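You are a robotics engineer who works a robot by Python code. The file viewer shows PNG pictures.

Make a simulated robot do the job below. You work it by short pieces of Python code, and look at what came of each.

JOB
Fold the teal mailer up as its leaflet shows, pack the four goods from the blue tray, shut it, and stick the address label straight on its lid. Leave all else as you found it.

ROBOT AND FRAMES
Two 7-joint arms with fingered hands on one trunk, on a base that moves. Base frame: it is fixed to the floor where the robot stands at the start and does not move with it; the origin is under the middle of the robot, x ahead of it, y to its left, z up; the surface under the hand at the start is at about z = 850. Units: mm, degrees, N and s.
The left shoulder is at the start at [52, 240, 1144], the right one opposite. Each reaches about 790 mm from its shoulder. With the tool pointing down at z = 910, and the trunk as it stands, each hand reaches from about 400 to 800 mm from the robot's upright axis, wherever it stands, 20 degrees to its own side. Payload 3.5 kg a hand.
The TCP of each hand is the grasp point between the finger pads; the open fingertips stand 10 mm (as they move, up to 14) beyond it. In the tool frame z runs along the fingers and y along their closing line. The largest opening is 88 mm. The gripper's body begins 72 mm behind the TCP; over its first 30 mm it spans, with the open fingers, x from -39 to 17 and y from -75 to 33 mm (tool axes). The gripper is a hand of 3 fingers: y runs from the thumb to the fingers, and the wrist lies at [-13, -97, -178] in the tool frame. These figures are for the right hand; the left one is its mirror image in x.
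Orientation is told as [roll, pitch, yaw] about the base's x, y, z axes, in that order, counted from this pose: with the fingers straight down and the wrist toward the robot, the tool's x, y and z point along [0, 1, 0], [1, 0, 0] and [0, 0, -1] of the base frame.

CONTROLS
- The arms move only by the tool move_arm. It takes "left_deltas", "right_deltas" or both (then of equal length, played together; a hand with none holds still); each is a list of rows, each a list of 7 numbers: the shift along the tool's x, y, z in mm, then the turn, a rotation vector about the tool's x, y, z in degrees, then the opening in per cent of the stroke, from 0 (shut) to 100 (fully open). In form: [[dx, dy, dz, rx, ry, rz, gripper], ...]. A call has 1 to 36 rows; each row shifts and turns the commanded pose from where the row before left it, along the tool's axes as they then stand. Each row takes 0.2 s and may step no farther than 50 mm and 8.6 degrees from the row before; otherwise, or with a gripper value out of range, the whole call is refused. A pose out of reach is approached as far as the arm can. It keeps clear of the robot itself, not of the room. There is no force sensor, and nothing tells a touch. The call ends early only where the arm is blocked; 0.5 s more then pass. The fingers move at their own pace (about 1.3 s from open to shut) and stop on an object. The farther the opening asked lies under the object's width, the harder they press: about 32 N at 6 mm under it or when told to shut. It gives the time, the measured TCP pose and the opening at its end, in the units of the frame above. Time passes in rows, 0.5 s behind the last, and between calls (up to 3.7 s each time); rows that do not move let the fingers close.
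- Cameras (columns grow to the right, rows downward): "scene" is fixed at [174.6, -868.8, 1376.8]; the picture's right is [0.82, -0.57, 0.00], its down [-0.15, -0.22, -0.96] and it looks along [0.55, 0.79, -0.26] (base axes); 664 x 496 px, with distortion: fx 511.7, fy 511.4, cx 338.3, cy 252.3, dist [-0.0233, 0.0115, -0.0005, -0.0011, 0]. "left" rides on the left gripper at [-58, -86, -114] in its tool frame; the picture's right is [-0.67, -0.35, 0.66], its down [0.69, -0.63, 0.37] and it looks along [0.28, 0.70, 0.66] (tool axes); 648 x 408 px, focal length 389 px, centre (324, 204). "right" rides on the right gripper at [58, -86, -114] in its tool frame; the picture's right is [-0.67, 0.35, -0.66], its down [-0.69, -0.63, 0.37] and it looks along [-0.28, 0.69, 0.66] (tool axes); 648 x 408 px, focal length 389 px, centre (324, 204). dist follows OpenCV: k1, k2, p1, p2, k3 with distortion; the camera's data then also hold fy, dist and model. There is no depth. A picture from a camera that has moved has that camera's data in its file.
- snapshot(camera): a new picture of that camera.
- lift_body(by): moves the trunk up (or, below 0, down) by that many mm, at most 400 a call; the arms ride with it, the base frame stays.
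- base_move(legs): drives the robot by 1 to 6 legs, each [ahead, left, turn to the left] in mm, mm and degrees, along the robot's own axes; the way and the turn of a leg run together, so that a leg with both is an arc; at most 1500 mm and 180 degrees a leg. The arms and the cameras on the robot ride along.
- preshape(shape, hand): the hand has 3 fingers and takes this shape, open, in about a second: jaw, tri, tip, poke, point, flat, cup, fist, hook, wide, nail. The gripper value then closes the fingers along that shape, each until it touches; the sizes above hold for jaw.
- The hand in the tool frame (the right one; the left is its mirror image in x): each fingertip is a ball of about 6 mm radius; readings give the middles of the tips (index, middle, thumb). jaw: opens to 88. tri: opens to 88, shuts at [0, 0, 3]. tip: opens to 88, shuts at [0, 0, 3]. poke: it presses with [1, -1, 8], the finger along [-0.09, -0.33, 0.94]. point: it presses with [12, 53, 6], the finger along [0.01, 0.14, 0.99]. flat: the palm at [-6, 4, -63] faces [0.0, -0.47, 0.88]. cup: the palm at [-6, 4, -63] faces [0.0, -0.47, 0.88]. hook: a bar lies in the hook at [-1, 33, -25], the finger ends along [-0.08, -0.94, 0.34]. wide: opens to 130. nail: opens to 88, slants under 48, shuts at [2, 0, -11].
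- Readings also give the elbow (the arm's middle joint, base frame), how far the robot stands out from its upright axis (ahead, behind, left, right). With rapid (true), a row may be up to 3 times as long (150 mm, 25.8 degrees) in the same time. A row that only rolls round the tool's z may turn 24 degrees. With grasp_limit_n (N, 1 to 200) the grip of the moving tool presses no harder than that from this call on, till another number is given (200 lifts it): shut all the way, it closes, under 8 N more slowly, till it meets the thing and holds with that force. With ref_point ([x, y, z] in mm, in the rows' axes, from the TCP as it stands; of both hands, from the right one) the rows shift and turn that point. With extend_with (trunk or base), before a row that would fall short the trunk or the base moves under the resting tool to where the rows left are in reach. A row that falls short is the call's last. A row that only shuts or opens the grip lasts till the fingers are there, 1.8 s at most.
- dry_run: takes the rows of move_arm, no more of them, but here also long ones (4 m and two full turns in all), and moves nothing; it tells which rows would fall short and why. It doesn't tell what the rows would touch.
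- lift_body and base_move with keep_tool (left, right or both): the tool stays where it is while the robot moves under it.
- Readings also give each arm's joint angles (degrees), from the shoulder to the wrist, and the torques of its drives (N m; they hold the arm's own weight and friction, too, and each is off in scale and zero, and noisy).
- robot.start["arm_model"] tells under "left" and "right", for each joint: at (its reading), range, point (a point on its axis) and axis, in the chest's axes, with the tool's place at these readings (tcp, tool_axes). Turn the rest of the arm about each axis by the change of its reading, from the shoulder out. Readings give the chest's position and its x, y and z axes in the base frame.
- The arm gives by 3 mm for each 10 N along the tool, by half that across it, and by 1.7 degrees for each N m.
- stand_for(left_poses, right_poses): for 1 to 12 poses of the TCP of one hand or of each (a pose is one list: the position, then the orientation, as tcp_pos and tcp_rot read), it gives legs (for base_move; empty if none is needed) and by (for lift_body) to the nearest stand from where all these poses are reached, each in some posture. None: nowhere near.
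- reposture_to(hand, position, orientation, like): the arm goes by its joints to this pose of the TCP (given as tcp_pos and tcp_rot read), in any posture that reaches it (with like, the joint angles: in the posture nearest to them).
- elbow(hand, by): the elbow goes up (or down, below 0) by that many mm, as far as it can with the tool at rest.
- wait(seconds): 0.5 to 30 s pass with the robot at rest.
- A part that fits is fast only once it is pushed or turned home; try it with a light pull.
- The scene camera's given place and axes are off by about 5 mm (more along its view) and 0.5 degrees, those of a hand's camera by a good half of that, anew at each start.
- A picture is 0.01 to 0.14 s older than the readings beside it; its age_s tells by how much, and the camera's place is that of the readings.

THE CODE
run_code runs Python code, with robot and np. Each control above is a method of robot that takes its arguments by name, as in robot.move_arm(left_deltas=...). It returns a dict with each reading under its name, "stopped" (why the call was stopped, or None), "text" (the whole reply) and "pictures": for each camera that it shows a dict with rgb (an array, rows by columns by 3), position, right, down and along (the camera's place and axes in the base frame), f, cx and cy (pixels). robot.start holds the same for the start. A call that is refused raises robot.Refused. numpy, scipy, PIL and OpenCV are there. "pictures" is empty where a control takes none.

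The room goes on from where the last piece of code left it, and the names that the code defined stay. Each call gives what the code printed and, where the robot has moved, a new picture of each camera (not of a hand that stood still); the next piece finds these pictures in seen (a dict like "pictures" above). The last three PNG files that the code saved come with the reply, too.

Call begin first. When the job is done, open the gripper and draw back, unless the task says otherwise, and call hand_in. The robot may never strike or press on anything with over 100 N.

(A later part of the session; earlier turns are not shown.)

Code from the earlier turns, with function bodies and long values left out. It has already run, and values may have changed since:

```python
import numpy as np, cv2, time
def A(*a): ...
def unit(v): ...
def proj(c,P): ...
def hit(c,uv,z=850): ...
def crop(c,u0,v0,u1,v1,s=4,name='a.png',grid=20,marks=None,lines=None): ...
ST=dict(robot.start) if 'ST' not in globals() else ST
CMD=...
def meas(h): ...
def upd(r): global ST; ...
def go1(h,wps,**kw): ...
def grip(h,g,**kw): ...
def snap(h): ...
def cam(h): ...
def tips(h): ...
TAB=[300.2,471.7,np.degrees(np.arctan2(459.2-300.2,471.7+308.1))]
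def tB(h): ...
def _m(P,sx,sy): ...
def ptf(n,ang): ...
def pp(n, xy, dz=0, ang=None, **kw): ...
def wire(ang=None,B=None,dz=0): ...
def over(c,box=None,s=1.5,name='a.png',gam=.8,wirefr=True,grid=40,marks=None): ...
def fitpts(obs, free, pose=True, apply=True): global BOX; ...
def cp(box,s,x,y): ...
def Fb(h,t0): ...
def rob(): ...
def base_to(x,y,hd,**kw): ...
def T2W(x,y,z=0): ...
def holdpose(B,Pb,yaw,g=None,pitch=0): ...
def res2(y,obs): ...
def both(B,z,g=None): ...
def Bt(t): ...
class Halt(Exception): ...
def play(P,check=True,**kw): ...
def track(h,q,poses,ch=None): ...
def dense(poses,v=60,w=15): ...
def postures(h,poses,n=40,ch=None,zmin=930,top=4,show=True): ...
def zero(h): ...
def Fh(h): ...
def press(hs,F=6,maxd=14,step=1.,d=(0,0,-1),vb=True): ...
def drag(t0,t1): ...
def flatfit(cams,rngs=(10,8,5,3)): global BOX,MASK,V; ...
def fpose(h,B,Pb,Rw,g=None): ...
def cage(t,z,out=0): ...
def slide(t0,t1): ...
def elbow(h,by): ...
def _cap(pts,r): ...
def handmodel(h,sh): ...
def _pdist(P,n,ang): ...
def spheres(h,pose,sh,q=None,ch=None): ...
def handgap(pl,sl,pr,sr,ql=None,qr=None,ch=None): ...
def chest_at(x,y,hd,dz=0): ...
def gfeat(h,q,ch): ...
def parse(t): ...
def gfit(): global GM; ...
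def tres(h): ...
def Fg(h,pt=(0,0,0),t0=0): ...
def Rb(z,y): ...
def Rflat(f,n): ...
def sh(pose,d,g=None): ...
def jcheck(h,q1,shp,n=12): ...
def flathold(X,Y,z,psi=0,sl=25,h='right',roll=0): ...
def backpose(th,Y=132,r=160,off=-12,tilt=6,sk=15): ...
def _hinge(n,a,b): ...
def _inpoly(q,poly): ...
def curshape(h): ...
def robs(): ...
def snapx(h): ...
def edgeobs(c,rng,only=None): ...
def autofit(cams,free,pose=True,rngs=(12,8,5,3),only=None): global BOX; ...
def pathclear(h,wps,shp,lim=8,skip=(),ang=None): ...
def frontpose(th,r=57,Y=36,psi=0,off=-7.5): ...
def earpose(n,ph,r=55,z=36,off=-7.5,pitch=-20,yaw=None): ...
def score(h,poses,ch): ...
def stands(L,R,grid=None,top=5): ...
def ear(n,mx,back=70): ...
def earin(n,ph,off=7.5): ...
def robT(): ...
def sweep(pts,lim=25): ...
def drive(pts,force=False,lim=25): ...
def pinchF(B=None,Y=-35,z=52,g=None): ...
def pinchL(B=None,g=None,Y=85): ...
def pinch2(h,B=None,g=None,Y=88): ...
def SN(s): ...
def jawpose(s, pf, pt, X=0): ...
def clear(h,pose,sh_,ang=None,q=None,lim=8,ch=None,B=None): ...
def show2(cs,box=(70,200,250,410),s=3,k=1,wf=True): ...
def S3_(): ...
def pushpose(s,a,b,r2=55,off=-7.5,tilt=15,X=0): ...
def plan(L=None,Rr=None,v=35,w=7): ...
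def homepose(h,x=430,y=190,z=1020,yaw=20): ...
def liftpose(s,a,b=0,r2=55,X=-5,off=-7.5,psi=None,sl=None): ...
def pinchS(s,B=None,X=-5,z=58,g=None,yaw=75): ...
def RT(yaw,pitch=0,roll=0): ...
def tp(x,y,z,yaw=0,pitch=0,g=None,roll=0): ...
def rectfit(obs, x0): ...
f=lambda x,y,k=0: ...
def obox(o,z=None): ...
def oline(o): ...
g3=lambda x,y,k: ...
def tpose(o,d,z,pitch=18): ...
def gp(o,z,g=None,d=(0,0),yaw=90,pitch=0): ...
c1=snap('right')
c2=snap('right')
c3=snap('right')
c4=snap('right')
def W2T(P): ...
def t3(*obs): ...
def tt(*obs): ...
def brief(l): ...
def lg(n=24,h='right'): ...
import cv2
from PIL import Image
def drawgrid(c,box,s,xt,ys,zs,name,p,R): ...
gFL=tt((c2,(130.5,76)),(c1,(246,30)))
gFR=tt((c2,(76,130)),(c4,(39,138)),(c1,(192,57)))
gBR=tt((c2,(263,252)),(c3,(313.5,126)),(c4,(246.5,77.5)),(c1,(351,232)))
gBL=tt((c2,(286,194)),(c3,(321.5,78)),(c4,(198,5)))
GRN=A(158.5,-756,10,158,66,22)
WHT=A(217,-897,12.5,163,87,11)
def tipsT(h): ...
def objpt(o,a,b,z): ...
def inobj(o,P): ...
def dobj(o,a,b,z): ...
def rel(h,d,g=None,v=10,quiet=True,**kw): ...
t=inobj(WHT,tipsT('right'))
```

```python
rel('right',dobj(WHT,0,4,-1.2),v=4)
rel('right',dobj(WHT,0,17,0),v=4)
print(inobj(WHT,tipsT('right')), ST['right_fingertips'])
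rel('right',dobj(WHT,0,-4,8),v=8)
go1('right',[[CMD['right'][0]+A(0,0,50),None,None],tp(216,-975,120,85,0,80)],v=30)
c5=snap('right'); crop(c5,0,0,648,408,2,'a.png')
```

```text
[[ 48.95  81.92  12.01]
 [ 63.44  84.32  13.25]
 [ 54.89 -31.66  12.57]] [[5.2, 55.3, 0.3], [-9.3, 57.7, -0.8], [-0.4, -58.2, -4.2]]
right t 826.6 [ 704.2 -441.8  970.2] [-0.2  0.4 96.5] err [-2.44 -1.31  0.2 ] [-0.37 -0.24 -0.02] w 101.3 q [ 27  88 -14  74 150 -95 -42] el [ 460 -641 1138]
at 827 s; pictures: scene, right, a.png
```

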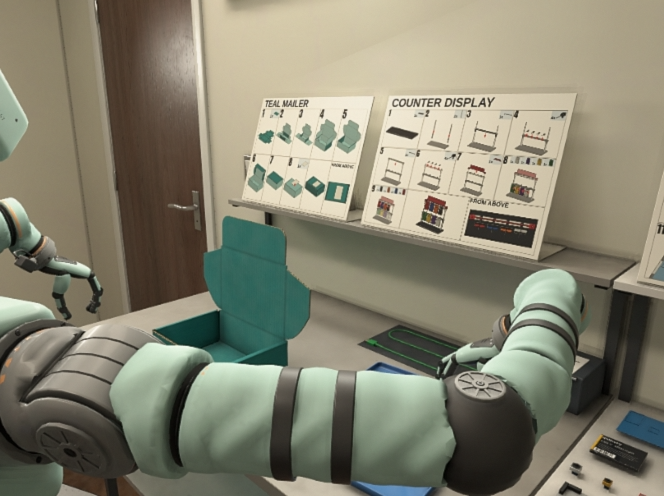

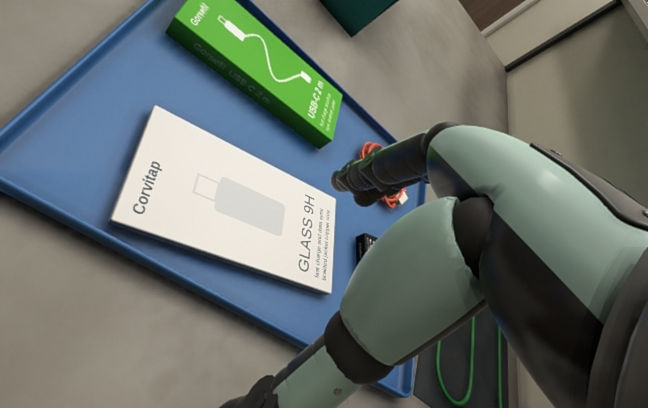

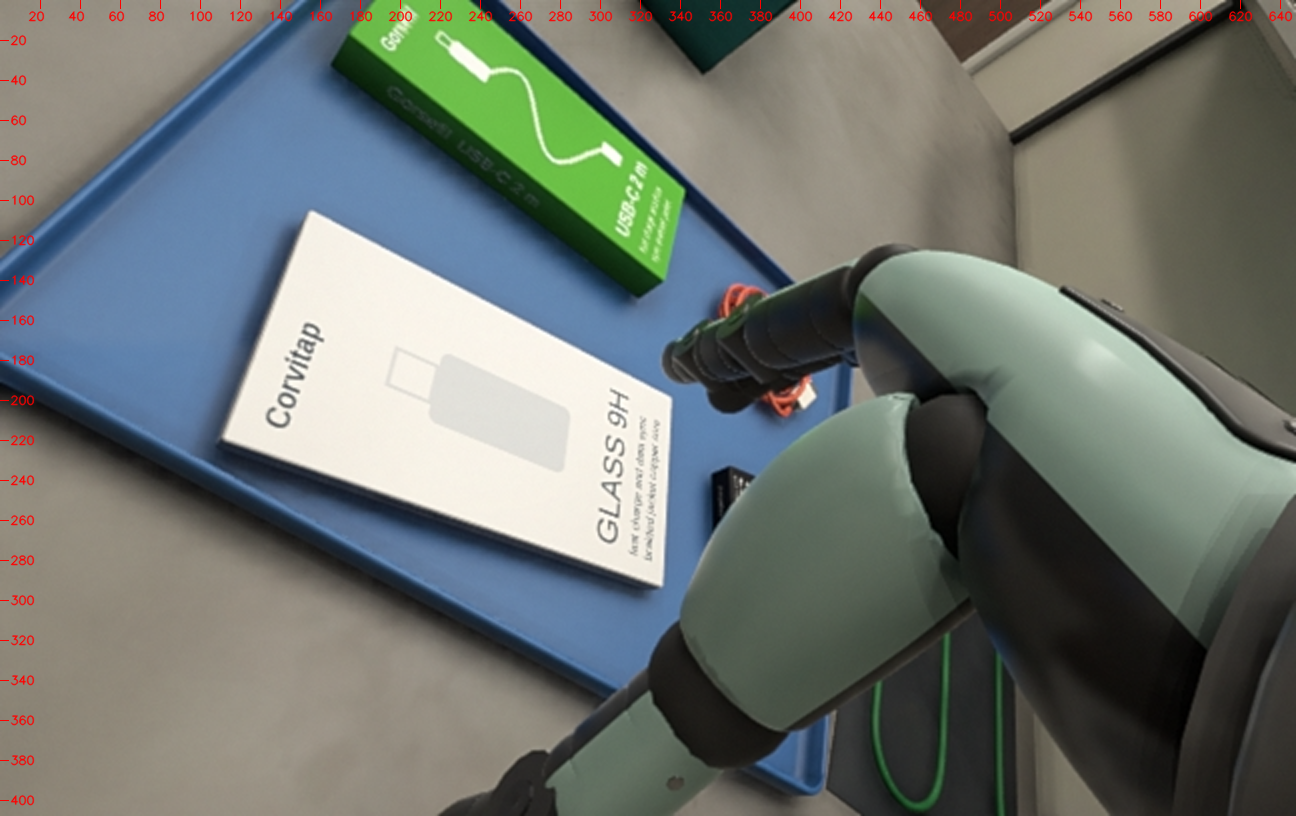

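```python
cs=[W2T(hit(c5,uv,861)) for uv in [(155,105),(110.5,220),(331.5,293),(336,198)]]
print(np.round(cs,1))
cs=np.array(cs); ctr=cs.mean(0); d=(cs[2]+cs[3]-cs[0]-cs[1])/2
WHT=A(ctr[0],ctr[1],np.degrees(np.arctan2(d[1],d[0])),163,87,11); print(WHT,np.linalg.norm(d),np.linalg.norm(cs[0]-cs[1]),np.linalg.norm(cs[2]-cs[3]))
print('green',[W2T(hit(c5,uv,872)) for uv in [(332,141),(343,95),(174,19)]])
go1('right',[gp(WHT,70,76,(0,0),90,-1.5),gp(WHT,30,76,(0,0),90,-1.5)],v=25)
print(inobj(WHT,tipsT('right')), ST['right_fingertips'])
c=snap('right')
def objlines(o,z=None):
    z=o[5] if z is None else z
    P=[T2W(*objpt(o,a*o[3]/2,b*o[4]/2,z)) for a,b in [(-1,-1),(1,-1),(1,1),(-1,1),(-1,-1)]]
    return P
def ovl(c,objs,name='a.png',s=2,box=(0,0,648,408)):
    u0,v0,u1,v1=box
    im=cv2.resize(np.ascontiguousarray(c['rgb'][v0:v1,u0:u1]),None,fx=s,fy=s,interpolation=cv2.INTER_CUBIC)
    for P in objs:
        for a,b in zip(P[:-1],P[1:]):
            pts=[(np.array(proj(c,a+(b-a)*t))-[u0,v0]+0.5)*s for t in np.linspace(0,1,12)]
            for q,w in zip(pts[:-1],pts[1:]):
                if np.abs(q).max()<1e4 and np.abs(w).max()<1e4: cv2.line(im,tuple(int(x) for x in q),tuple(int(x) for x in w),(255,0,0),1)
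    Image.fromarray(im).save(name)
ovl(c,[objlines(WHT),objlines(GRN)])
```

```text
[[ 120.8 -869.6   11. ]
 [ 148.7 -952.9   11. ]
 [ 303.6 -900.    11. ]
 [ 276.  -816.9   11. ]]
[ 212.3  -884.85   18.81  163.     87.     11.  ] 163.78454564322453 87.78187573466101 87.631733176905
green [array([ 243.73, -775.88,   22.  ]), array([ 232.76, -707.92,   22.  ]), array([  88.36, -804.97,   22.  ])]
right t 828.4 [ 683.4 -354.5  879.4] [  0.   -1.5 120.4] err [-1.6 -1.6 -0.6] [-0.   -0.    0.06] w 106.3 q [  39   68  -23   69  144 -106  -53] el [ 493 -577 1061]
[[ -7.16  56.24  33.09]
 [  7.04  57.09  31.71]
 [ -1.53 -58.97  32.27]] [[4.9, 56.9, -2.2], [-9.3, 57.7, -0.8], [-0.6, -58.3, -4.4]]
at 828 s; pictures: scene, right, a.png
```

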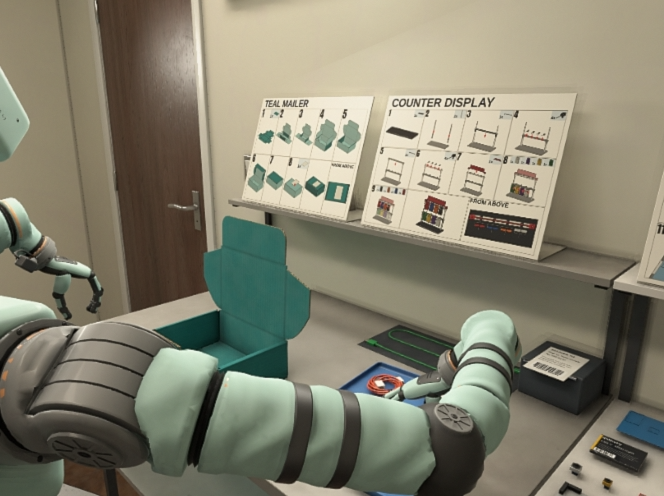

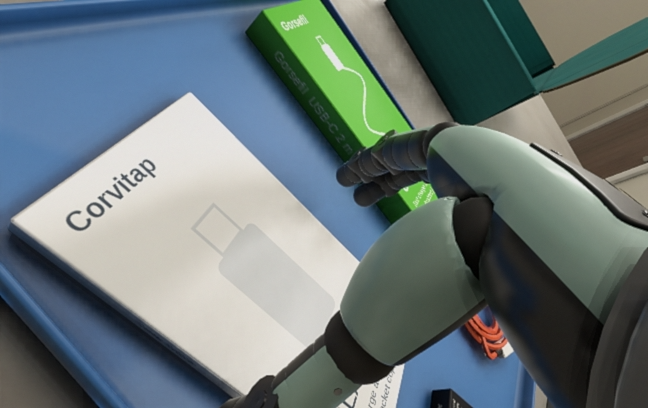

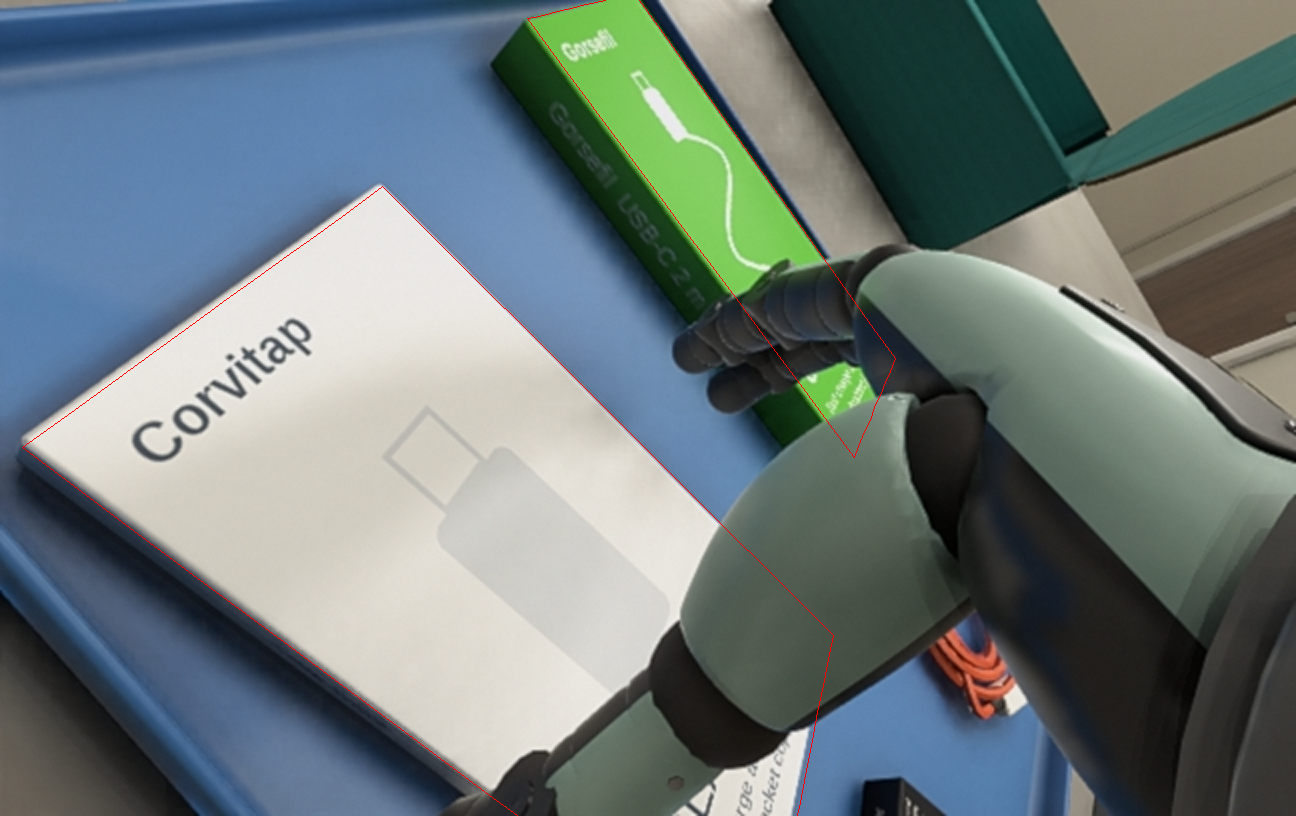

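```python
grip('right',73,grasp_limit_n=30)
t=inobj(WHT,tipsT('right')); print(t, ST['right_fingertips'],ST['right_width'])
mid=(t[:2,1].min()+t[2,1])/2
rel('right',dobj(WHT,0,-mid,18-t[:,2].min()),v=8)
t=inobj(WHT,tipsT('right')); print(t)
mid=(t[:2,1].min()+t[2,1])/2
zero('right')
rel('right',dobj(WHT,0,-mid,-5),v=5)
t=inobj(WHT,tipsT('right')); print(t,Fh('right'))
for i in range(5):
    rel('right',A(0,0,-1.2),v=5)
    t=inobj(WHT,tipsT('right')); F=Fh('right'); print(t[:,1],t[:,2],F,ST['right_fingertips'])
    if abs(F[2])>3: break
```

```text
[[ -7.96  51.65  29.86]
 [  6.94  52.44  29.9 ]
 [ -2.03 -53.49  29.72]] [[5.8, 52.2, 1.4], [-9.1, 53.0, 1.4], [-0.2, -52.9, -1.2]] 93.9
[[ -4.9   51.07  16.8 ]
 [  8.8   54.02  18.4 ]
 [ -1.18 -53.01  18.18]]
[[ -5.85  51.56  12.19]
 [  7.84  54.54  13.82]
 [ -1.95 -52.5   13.58]] [ 0.18  0.24 -0.31]
[ 52.13  55.11 -51.93] [11.79 13.42 13.18] [-0.02  0.1  -0.13] [[4.6, 50.0, 2.9], [-9.1, 53.0, 1.4], [0.8, -54.0, -1.2]]
[ 52.49  55.41 -51.59] [ 9.4  11.   10.78] [ 0.1  -0.09  0.2 ] [[4.6, 50.0, 2.9], [-9.1, 53.0, 1.4], [0.8, -54.0, -1.2]]
[ 52.33  57.07 -51.75] [ 9.79 10.86 11.18] [ 0.26 -0.43  2.47] [[4.6, 50.0, 2.9], [-8.3, 54.8, 2.0], [0.8, -54.0, -1.2]]
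[ 53.8   56.65 -52.23] [10.02 11.35  9.46] [ 1.24 -0.69  5.57] [[4.8, 51.2, 2.4], [-10.1, 54.1, 1.2], [0.4, -54.8, 0.2]]
at 833 s; pictures: scene, right
```

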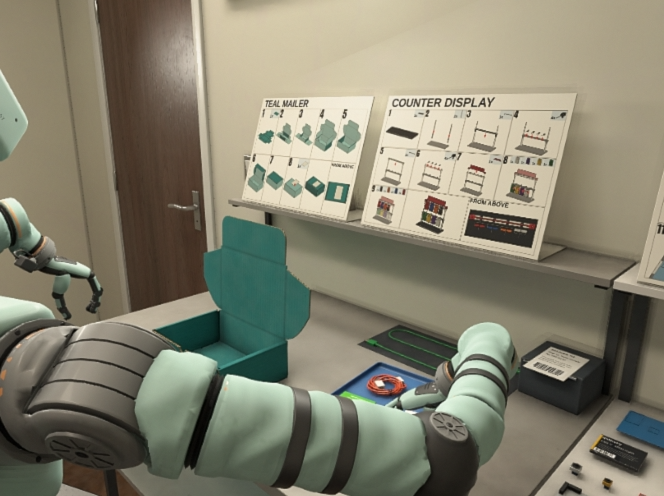

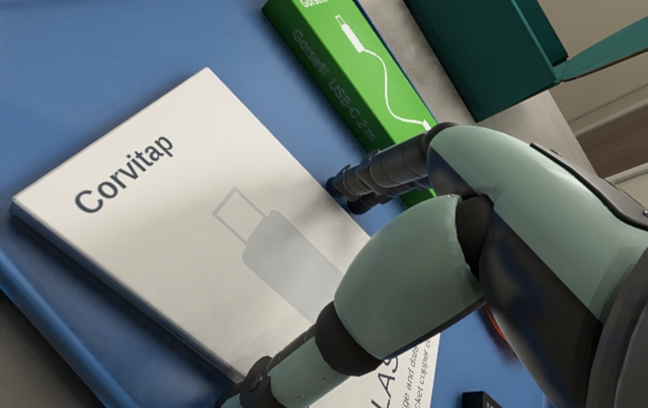

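```python
rel('right',A(0,0,1.0),v=5)
grip('right',58,grasp_limit_n=8)
t=inobj(WHT,tipsT('right')); print(ST['time'],t,ST['right_width'],Fh('right'))
w0=ST['right_width']
if 83<w0<91:
    p,R=meas('right')
    hz=p[2]-850
    off=inobj(WHT,W2T(p))
    tgt=gp(GRN,hz+19,None,(off[0],off[1]),90,-1.5)
    up=[p+A(0,0,27),None,None]
    ov=[tgt[0]+A(0,0,8),tgt[1],None]
    go1('right',[[p+A(0,0,12),None,None],up,ov,tgt],v=36)
    print(ST['right_width'],ST['right_fingertips'])
```

```text
834.2 [[ -6.62  51.47  10.12]
 [  6.98  53.63  11.13]
 [ -1.19 -50.57   9.99]] 86.8 [0.66 0.93 4.66]
right t 836.2 [ 601.5 -234.7  880.2] [ -0.1  -1.5 111.6] err [-2.22  0.03 -0.1 ] [ 0.04 -0.09  0.07] w 74.6 q [ 38  64 -26  95 124 -84 -30] el [ 489 -567 1040]
74.6 [[5.4, 44.2, 3.5], [-9.5, 43.6, 4.5], [0.9, -44.2, 2.5]]
at 836 s; pictures: scene, right
```

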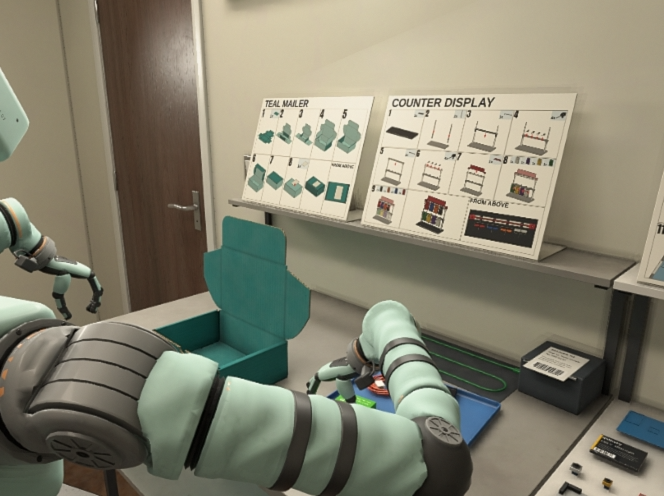

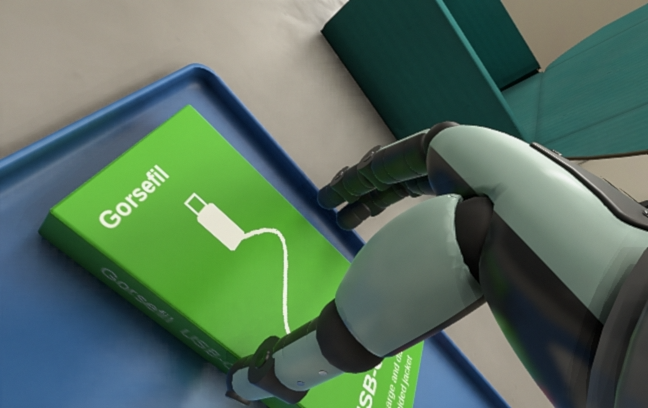

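```python
go1('right',[[CMD['right'][0]+A(0,0,45),None,73],gp(WHT,75,73,(0,-50),85,0)],v=30,grasp_limit_n=40)
c=snap('right'); ovl(c,[objlines(WHT),objlines(GRN)])
```

```text
right t 838.5 [ 708.8 -394.9  924.7] [  0.   -0.2 115.7] err [-1.46  1.15 -0.3 ] [0.18 0.09 0.36] w 93.9 q [  42   74  -22   64  149 -112  -50] el [ 494 -584 1092]
at 838 s; pictures: scene, right, a.png
```

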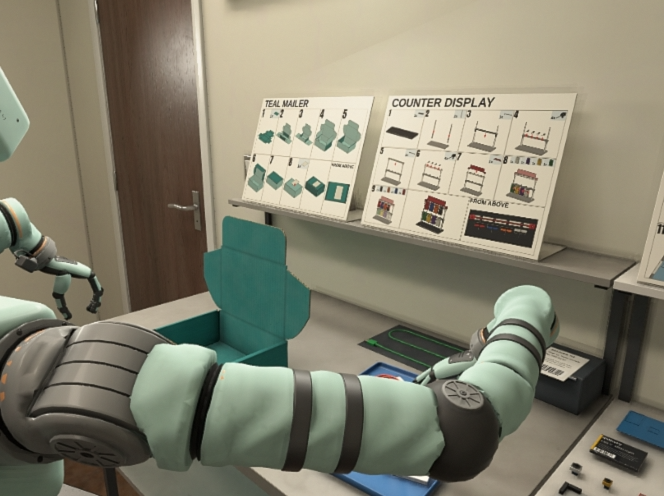

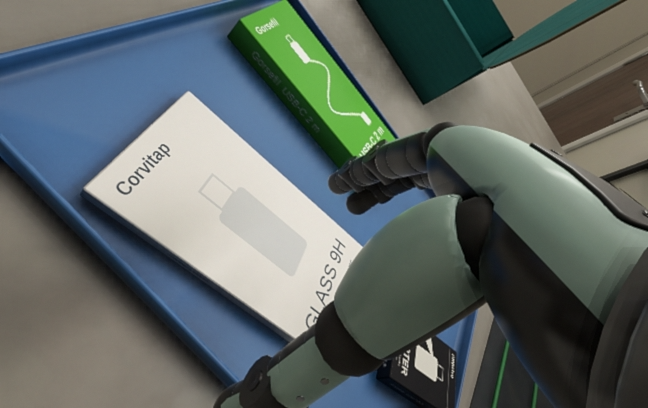

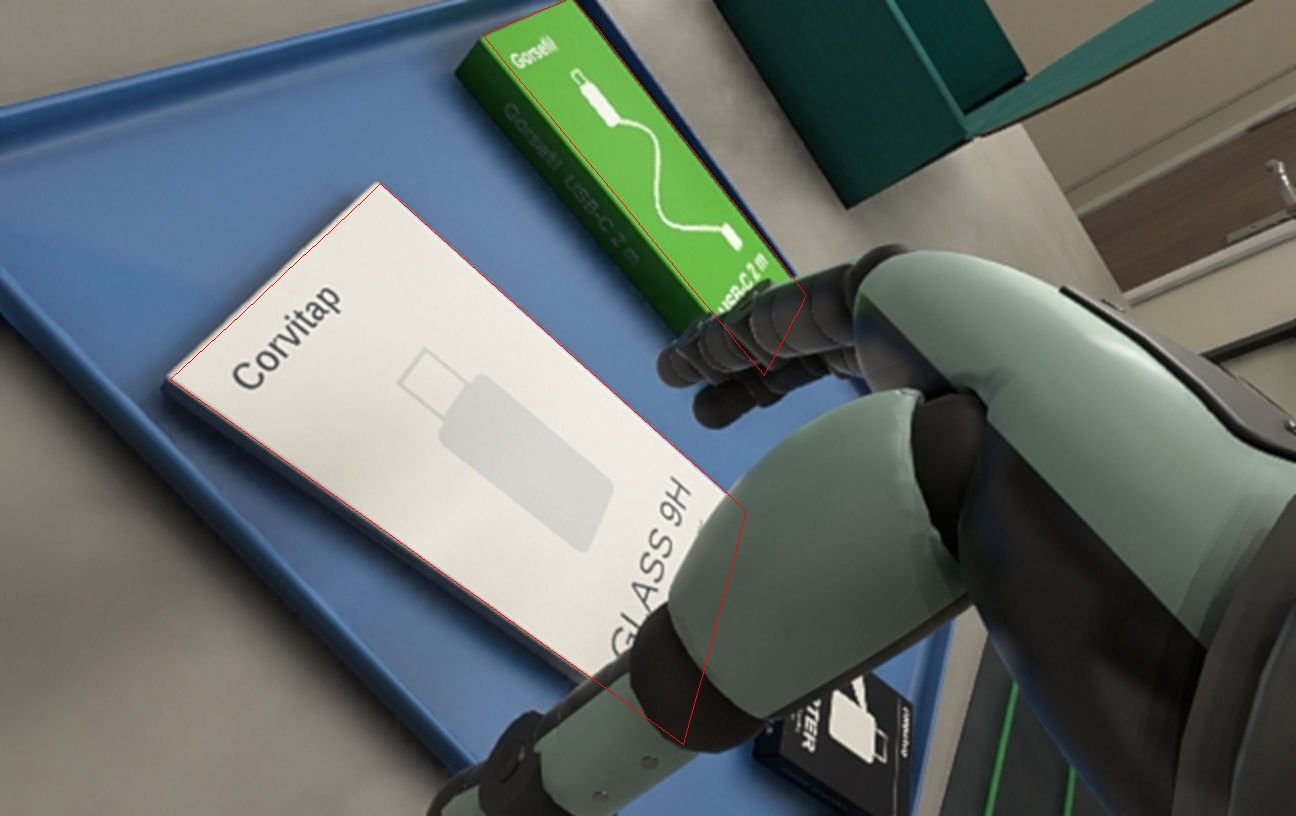

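```python
go1('right',[gp(WHT,45,73,(-1,0),90,-1.5),gp(WHT,22,73,(-1,0),90,-1.5)],v=20,quiet=True)
def tcpo(o,h='right'): return inobj(o,W2T(meas(h)[0]))
print(tcpo(WHT))
t=tcpo(WHT); rel('right',dobj(WHT,0,-t[1],14-t[2]),v=5)
zero('right'); print(tcpo(WHT))
for i in range(6):
    rel('right',A(0,0,-1.0),v=5)
    t=inobj(WHT,tipsT('right')); F=Fh('right'); print(tcpo(WHT),t[:,1],t[:,2],F)
    if abs(F[2])>1.5: break
grip('right',64,grasp_limit_n=200)
t=inobj(WHT,tipsT('right')); print(ST['time'],t,ST['right_width'],Fh('right'))
ca=snap('right')
rel('right',A(0,0,9),v=5)
t=inobj(WHT,tipsT('right')); print(ST['time'],t,ST['right_width'],Fh('right'))
cb=snap('right')
Image.fromarray(np.hstack([ca['rgb'],cb['rgb']])).save('a.png')
```

```text
[-2.44  1.19 21.5 ]
[-1.29 -0.41 13.8 ]
[-1.68 -1.68 14.3 ] [ 51.61  50.49 -55.47] [16.28 14.38 13.29] [-0.25 -0.17 -0.04]
[-2.61 -0.1  12.6 ] [ 53.19  52.08 -53.89] [14.47 12.62 11.68] [ 0.02 -0.14  0.12]
[-2.22  0.37 12.  ] [ 53.67  52.55 -53.42] [13.78 11.93 11.18] [ 0.04 -0.22  0.51]
[-2.68 -0.41 10.3 ] [ 52.88  51.77 -54.2 ] [12.28 10.38  9.29] [ 0.16 -0.29  0.9 ]
[-1.34 -1.3  10.4 ] [ 51.99  50.88 -54.29] [12.37 10.5   9.21] [ 0.5  -0.28  1.48]
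[-2.19  0.81 12.2 ] [ 47.88  48.44 -49.07] [10.45  9.86 10.86] [ 0.65 -0.46  7.6 ]
844.4 [[ -6.12  48.38  10.34]
 [  7.08  48.12  10.28]
 [ -2.03 -48.55   9.62]] 80.6 [ 0.81 -0.95  8.04]
845.3 [[ -5.98  37.36  16.77]
 [  6.73  44.98  18.3 ]
 [ -3.49 -43.69  16.84]] 81.6 [ 1.5  -1.13  6.04]
at 845 s; pictures: scene, right, a.png
```

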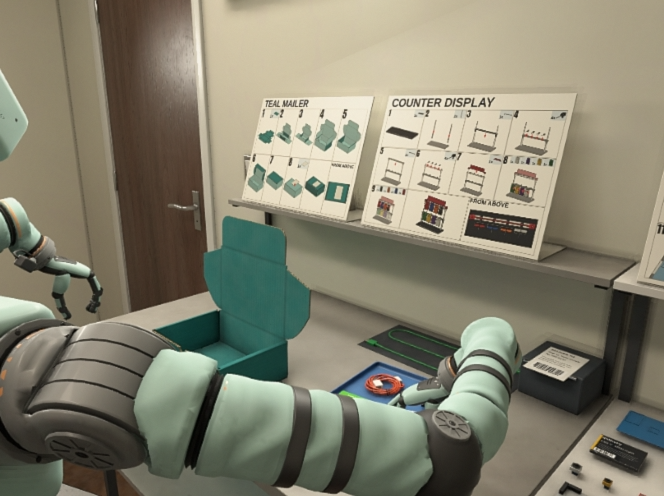

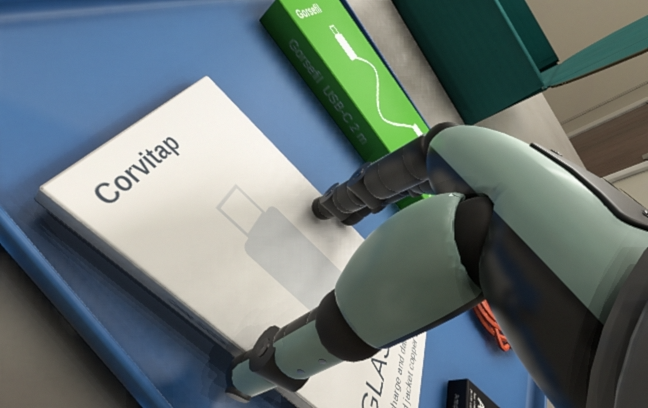

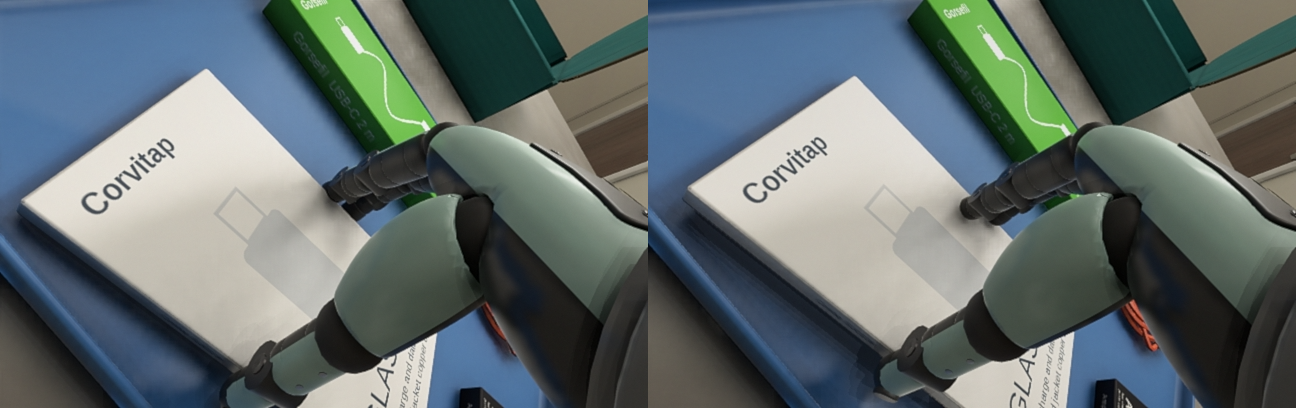

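```python
c=cam('right')
crop(c,180,300,360,408,6,'a.png',grid=10); crop(c,20,60,240,260,4,'b.png',grid=10); crop(c,280,160,440,408,4,'c.png',grid=10)
```

```text
at 845 s; pictures: a.png, b.png, c.png
```

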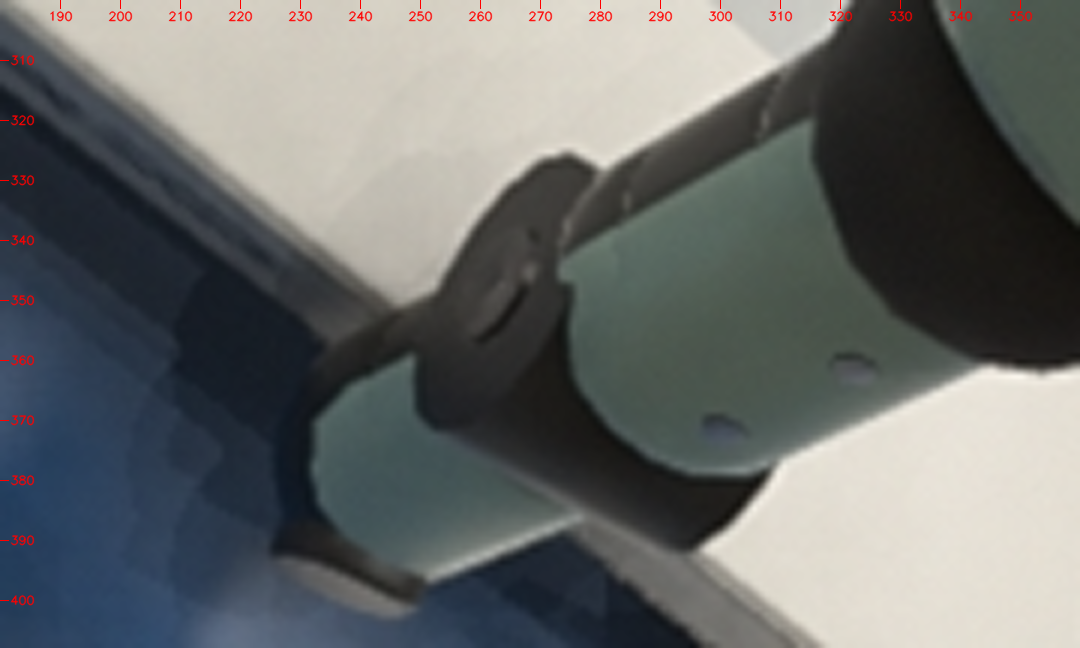

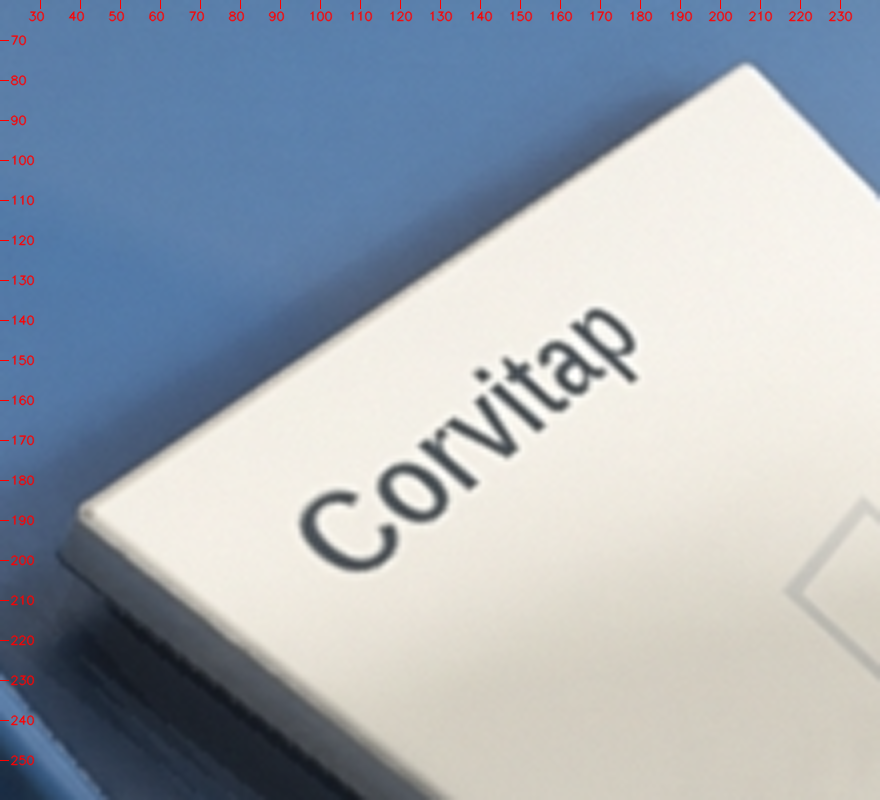

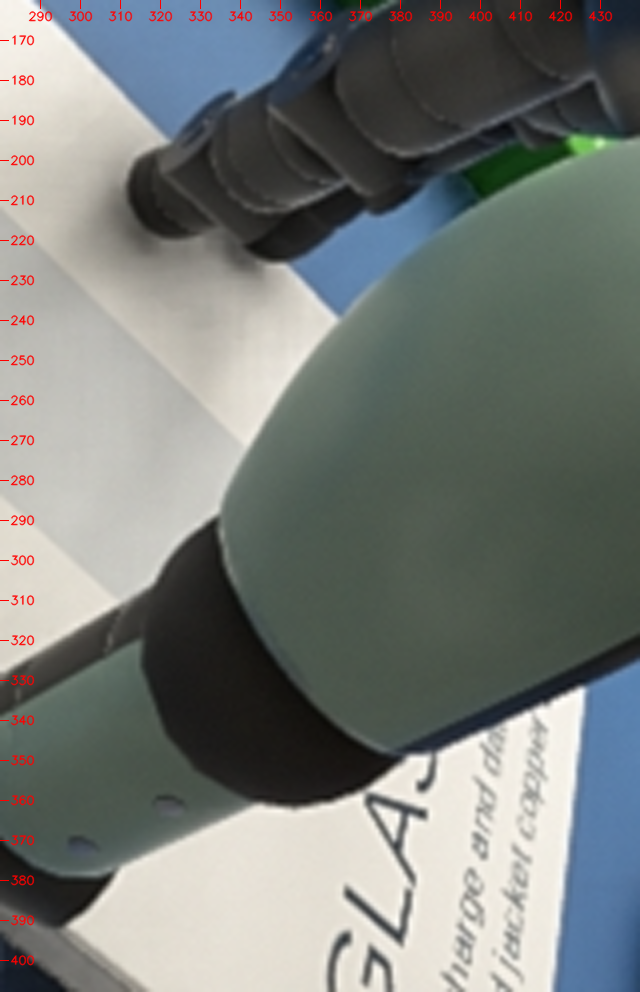

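```python
from scipy.optimize import least_squares
def packpts(x):
    a,b,yw,ph,z=x
    o=A(*objpt(WHT,a,b,0)[:2],WHT[2]+yw)
    f=lambda s,w:T2W(*objpt(o,s,43.5-w*np.cos(np.radians(ph)),z+w*np.sin(np.radians(ph))))
    return f(-81.8,0),f(-81.8,87.3),f(81.8,87.3),f(81.8,0)
def ld(c,P,Q,uv):
    p,q=np.array(proj(c,P)),np.array(proj(c,Q)); d=(q-p)/np.linalg.norm(q-p); return d[0]*(uv[1]-p[1])-d[1]*(uv[0]-p[0])
def res(x):
    FL,FR,BR,BL=packpts(x)
    return np.r_[np.array(proj(c,FL))-(207,75),np.array(proj(c,FR))-(40,187),ld(c,FR,BR,(245,350)),ld(c,FR,BR,(316,408)),ld(c,FL,BL,(285,160)),ld(c,FL,BL,(365,240)),ld(c,BR,BL,(426.5,332)),ld(c,BR,BL,(418,408)),(x[4]-11)*0.5]
s=least_squares(res,[0,0,0,5,11]); print(s.x,np.round(s.fun,1))
r=robot.wait(seconds=1.0); upd(r); print(inobj(WHT,tipsT('right')),Fh('right'))
```

```text
[-1.44  6.48 -0.4   4.21  9.97] [-0.3  1.4 -0.3 -0.2 -0.6  0.4  1.9 -0.   0.7 -0.3 -0.5]
[[ -6.42  40.8   14.95]
 [  6.08  46.1   17.77]
 [ -2.28 -45.85  14.99]] [ 0.18 -0.63  5.29]
at 846 s; pictures: scene
```

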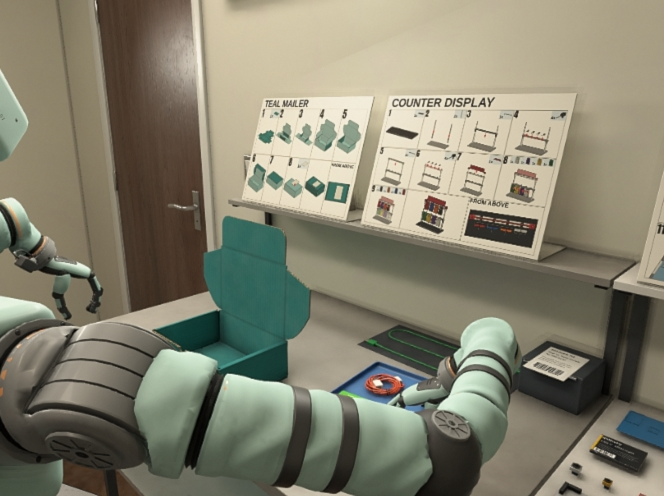

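```python
from scipy.spatial.transform import Rotation as Rot_
def rotabout(pose,P,axis,deg):
    Rm=Rot_.from_rotvec(np.radians(deg)*unit(axis)).as_matrix()
    return [P+Rm@(pose[0]-P),Rm@pose[1],None]
piv=np.array(T2W(*objpt(WHT,0,50,4))); ax=dobj(WHT,1,0,0)
tst=rotabout([np.array(T2W(*objpt(WHT,0,-45,15))),np.eye(3)],piv,ax,-8)[0]; print(inobj(WHT,W2T(tst)))
wps=[rotabout(CMD['right'],piv,ax,-a) for a in (2,4,6,8)]
go1('right',wps,v=5,w=2.1)
print(inobj(WHT,tipsT('right')),Fh('right'),ST['right_width'])
```

```text
[  0.   -42.54  28.11]
right t 847.5 [ 682.7 -352.3  875.8] [ -0.3   6.3 120.4] err [-0.84  0.08  1.31] [ 0.32 -0.16  0.1 ] w 80.5 q [  40   69  -25   74  136 -104  -48] el [ 492 -576 1064]
[[ -6.92  49.27  17.7 ]
 [  7.28  48.57  17.55]
 [ -1.93 -46.47  29.81]] [ 0.17 -0.38  2.94] 80.5
at 847 s; pictures: scene, right
```

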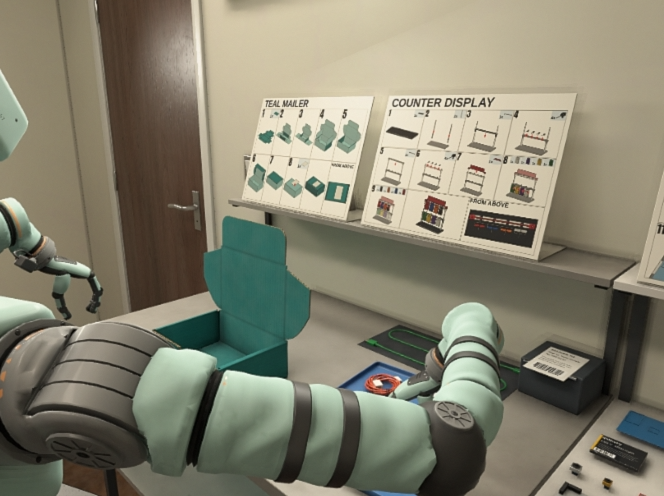

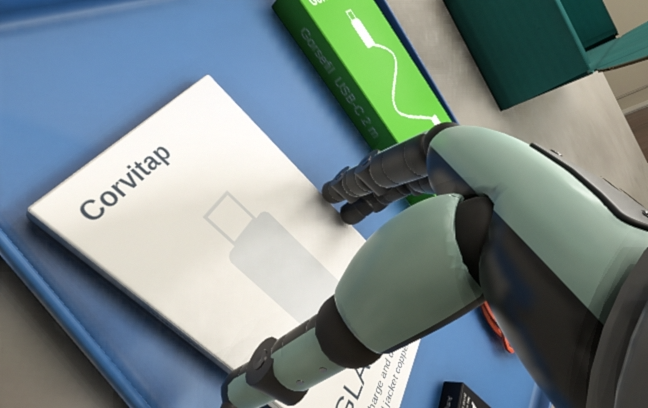

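```python
c=cam('right')
for z in (10,11,20,28): print(z,inobj(WHT,W2T(hit(c,(208,74),850+z))),inobj(WHT,W2T(hit(c,(27,208),850+z))),inobj(WHT,W2T(hit(c,(226,378),850+z))))
lg(6)
```

```text
10 [-82.74  49.96  10.  ] [-83.51 -37.52  10.  ] [ -0.86 -41.76  10.  ]
11 [-82.56  49.09  11.  ] [-83.33 -37.76  11.  ] [ -1.28 -41.97  11.  ]
20 [-80.99  41.23  20.  ] [-81.7  -39.92  20.  ] [ -5.03 -43.86  20.  ]
28 [-79.59  34.25  28.  ] [-80.26 -41.84  28.  ] [ -8.37 -45.53  28.  ]
842.4 [682.9, -354.6, 860.3] [-0.1, -1.5, 120.1] 93.9 [[5.9, 53.3, -0.6], [-8.7, 52.2, 1.3], [0.7, -53.8, -0.4]]
843.0 [684.5, -354.7, 860.4] [-0.2, -1.5, 120.1] 97.4 [[5.9, 53.3, -0.6], [-8.7, 52.2, 1.3], [-0.2, -53.0, -0.2]]
843.7 [682.7, -353.3, 862.2] [-0.4, -1.2, 120.1] 85.6 [[4.9, 47.0, 2.7], [-8.9, 47.6, 3.4], [0.0, -49.9, 0.3]]
844.4 [683.0, -353.5, 862.4] [-0.2, -1.5, 120.1] 80.6 [[4.3, 47.8, 3.3], [-8.9, 47.6, 3.4], [-0.2, -49.1, 1.5]]
845.3 [683.5, -354.7, 870.8] [-0.4, -1.8, 120.2] 81.6 [[3.9, 38.0, 5.2], [-8.8, 45.7, 4.0], [1.2, -43.0, 2.6]]
847.5 [682.7, -352.3, 875.8] [-0.3, 6.3, 120.4] 80.5 [[5.2, 48.2, 2.8], [-9.0, 47.5, 3.1], [0.3, -48.3, 1.3]]
at 847 s; pictures: none, as the robot has not moved
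```

```python
go1('right',[[CMD['right'][0]+A(0,0,15),None,None],gp(WHT,90,52,(0,-65),85,0)],v=25,grasp_limit_n=40)
c=snap('right'); crop(c,0,0,648,408,2,'a.png')
```

```text
right t 849.0 [ 715.9 -409.8  939.7] [ -0.3  -0.3 115.6] err [-1.93 -0.8  -0.3 ] [ 0.4  -0.14  0.26] w 61.2 q [  43   75  -22   61  152 -116  -50] el [ 496 -589 1099]
at 849 s; pictures: scene, right, a.png
```

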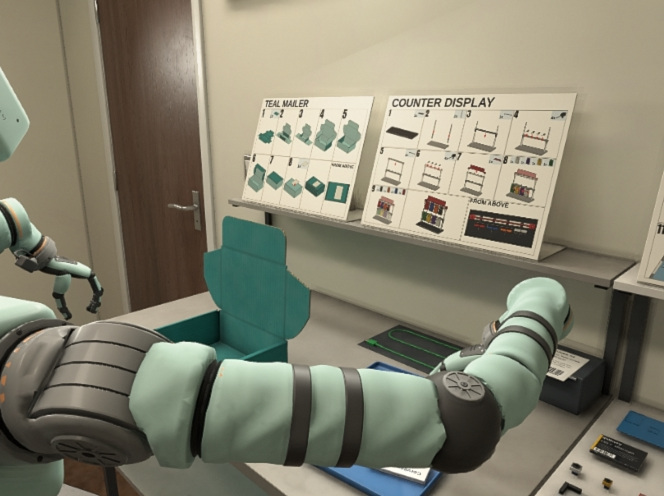

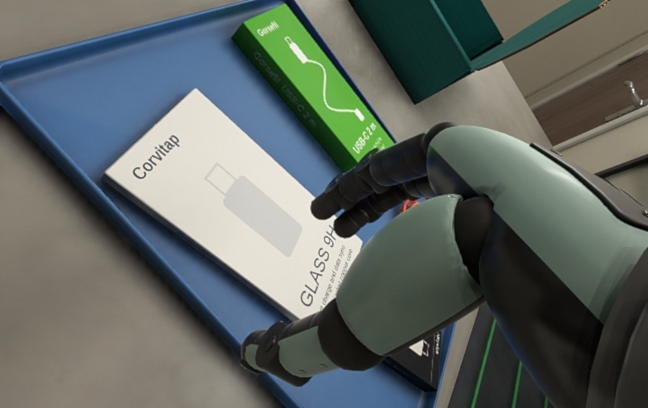

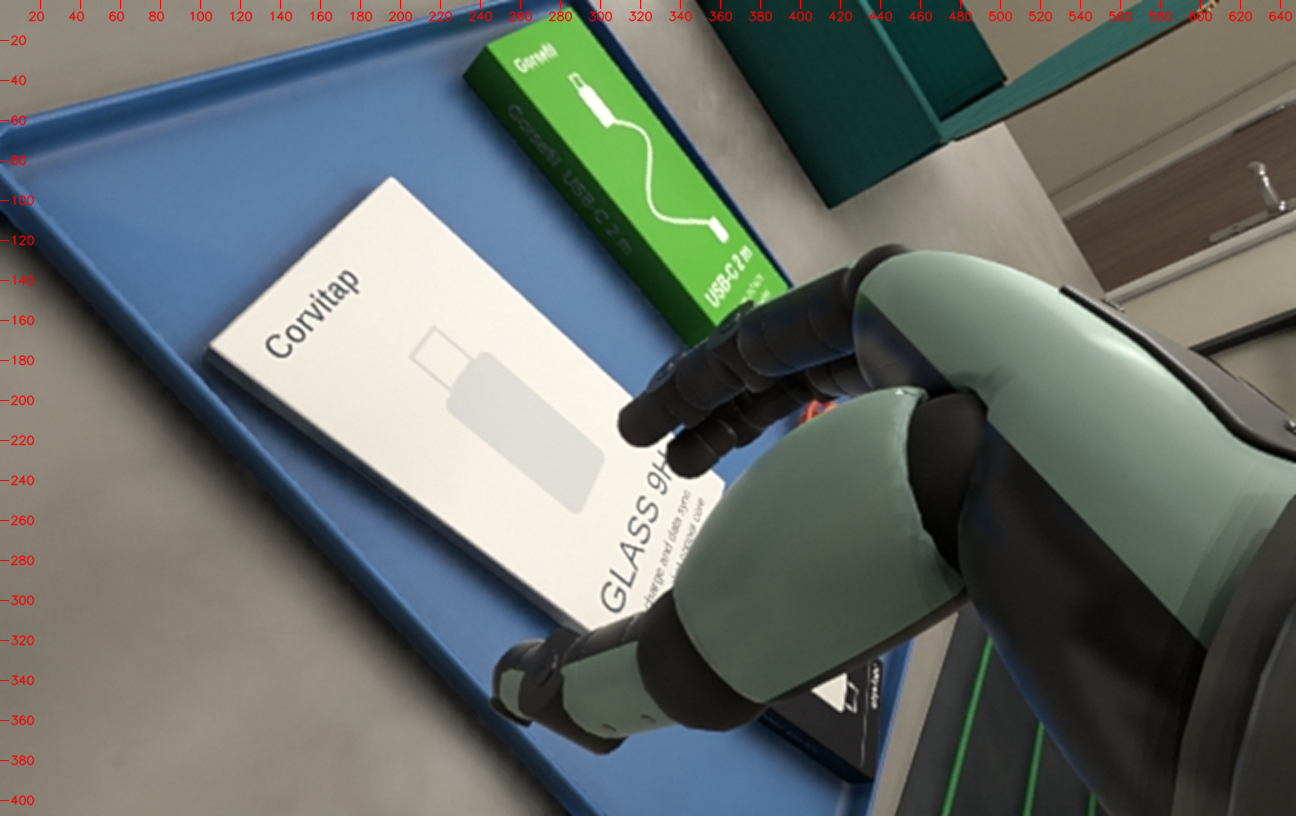

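```python
def packfit(c,FL,FR,redge=(),ledge=(),z=10.5):
    def rs(x):
        o=A(x[0],x[1],x[2]); f=lambda s,w:np.array(T2W(*objpt(o,s,w,z)))
        a,b,cc,d=f(-81.8,43.6),f(-81.8,-43.6),f(81.8,-43.6),f(81.8,43.6)
        return np.r_[np.array(proj(c,a))-FL,np.array(proj(c,b))-FR,[ld(c,b,cc,u) for u in redge],[ld(c,a,d,u) for u in ledge]]
    s=least_squares(rs,WHT[:3]); print(s.x,np.round(s.fun,1)); return A(*s.x,163.6,87.2,z)
WHT=packfit(c,(196,88),(104.5,173),[(292,314)],[(310,197),(361,241)])
go1('right',[gp(WHT,50,54,(0,12),90,5.5),gp(WHT,28,54,(0,12),90,5.5)],v=20,quiet=True)
print(inobj(WHT,tipsT('right')),ST['right_fingertips'],ST['right_width'],tcpo(WHT))
```

```text
[ 210.2  -880.63   18.01] [-0.2  1.  -0.3 -0.3 -0.7  2.1 -0. ]
[[ -5.31  50.08  21.97]
 [  9.08  50.39  22.62]
 [  0.21 -28.06  30.33]] [[5.1, 38.8, 3.0], [-9.3, 39.0, 2.4], [-0.2, -39.8, 2.2]] 66.2 [-0.12 11.77 28.7 ]
at 851 s; pictures: scene, right
```

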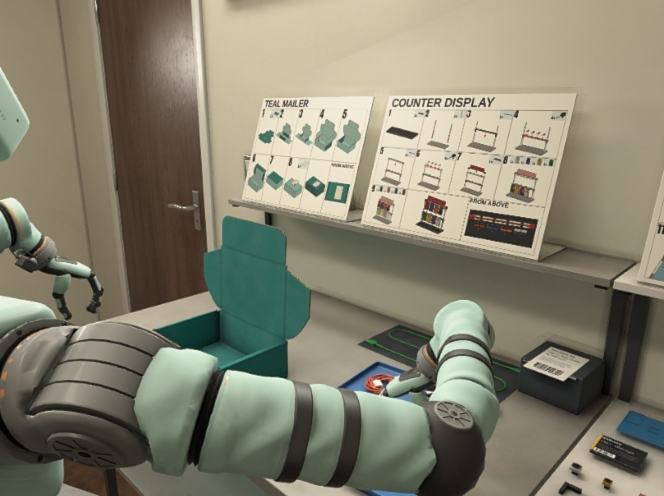

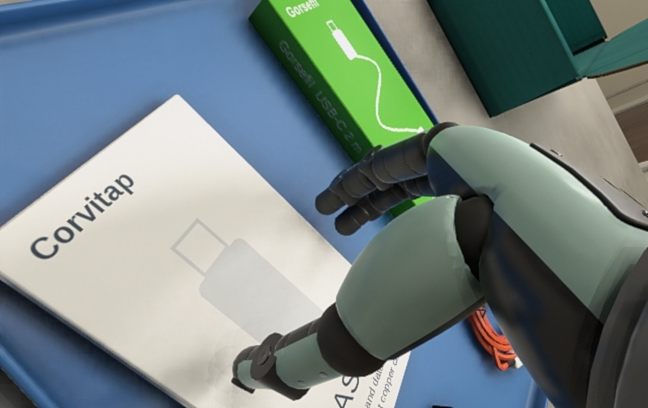

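```python
rel('right',dobj(WHT,0,3,-8),v=5)
zero('right'); print(inobj(WHT,tipsT('right')))
for i in range(8):
    rel('right',A(0,0,-1.0),v=5)
    t=inobj(WHT,tipsT('right')); F=Fh('right'); print(t[:,1],t[:,2],F)
    if abs(F[2])>1.5: break
ax=dobj(WHT,1,0,0)
for i in range(5):
    pv=np.array(T2W(*objpt(WHT,0,53,10)))
    go1('right',[rotabout(CMD['right'],pv,ax,0.8)],quiet=True)
    t=inobj(WHT,tipsT('right')); F=Fh('right'); print('p',t[:,1],t[:,2],F)
    if abs(F[2])>5: break
```

```text
[[ -6.68  54.77  13.77]
 [  7.71  55.07  14.42]
 [ -1.16 -23.38  22.13]]
[ 54.26  54.57 -23.88] [12.07 12.72 20.43] [ 0.26 -0.42  0.57]
[ 55.41  55.72 -22.73] [10.87 11.52 19.23] [ 0.37 -0.24  0.41]
[ 53.48  53.78 -24.66] [10.87 11.52 19.23] [ 0.25 -0.3   1.46]
[ 53.76  54.07 -24.39] [10.84 11.49 19.06] [ 0.48 -0.09  1.75]
p [ 53.92  55.57 -24.31] [10.49 10.48 18.01] [ 1.02 -0.35  2.79]
p [ 53.6   55.38 -25.85] [11.31 10.65 18.94] [ 0.07 -0.9   4.34]
p [ 54.96  56.25 -25.54] [11.97 12.29 17.89] [ 0.87 -0.9   6.04]
at 855 s; pictures: scene, right
```

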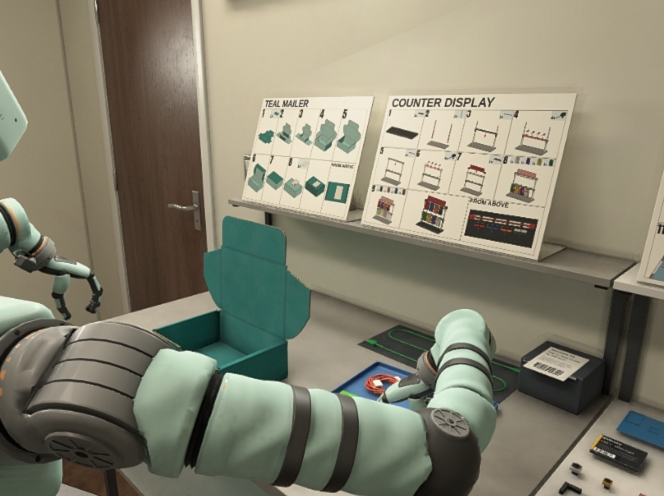

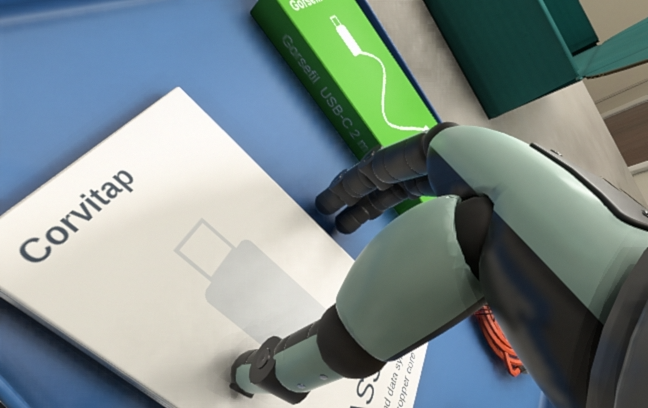

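```python
pvT=np.array(T2W(*objpt(WHT,0,-25,17)))
go1('right',[rotabout(CMD['right'],pvT,ax,-0.9)],quiet=True)
t=inobj(WHT,tipsT('right')); print(t[:,1],t[:,2],Fh('right'))
grip('right',35,grasp_limit_n=5)
t=inobj(WHT,tipsT('right')); print(ST['time'],t[:,1],t[:,2],Fh('right'),ST['right_width'])
r=robot.wait(seconds=0.7); upd(r)
t=inobj(WHT,tipsT('right')); print(ST['time'],t[:,1],t[:,2],Fh('right'),ST['right_width'])
```

```text
[ 54.39  55.7  -24.75] [10.87 11.06 17.29] [ 0.65 -0.73  5.1 ]
857.2 [ 48.23  48.68 -20.45] [11.72 12.41 18.54] [ 0.83 -1.91  6.95] 53.4
857.9 [ 47.19  46.62 -17.28] [12.55 12.75 17.98] [ 0.92 -0.78  7.54] 53.3
at 858 s; pictures: scene, right
```

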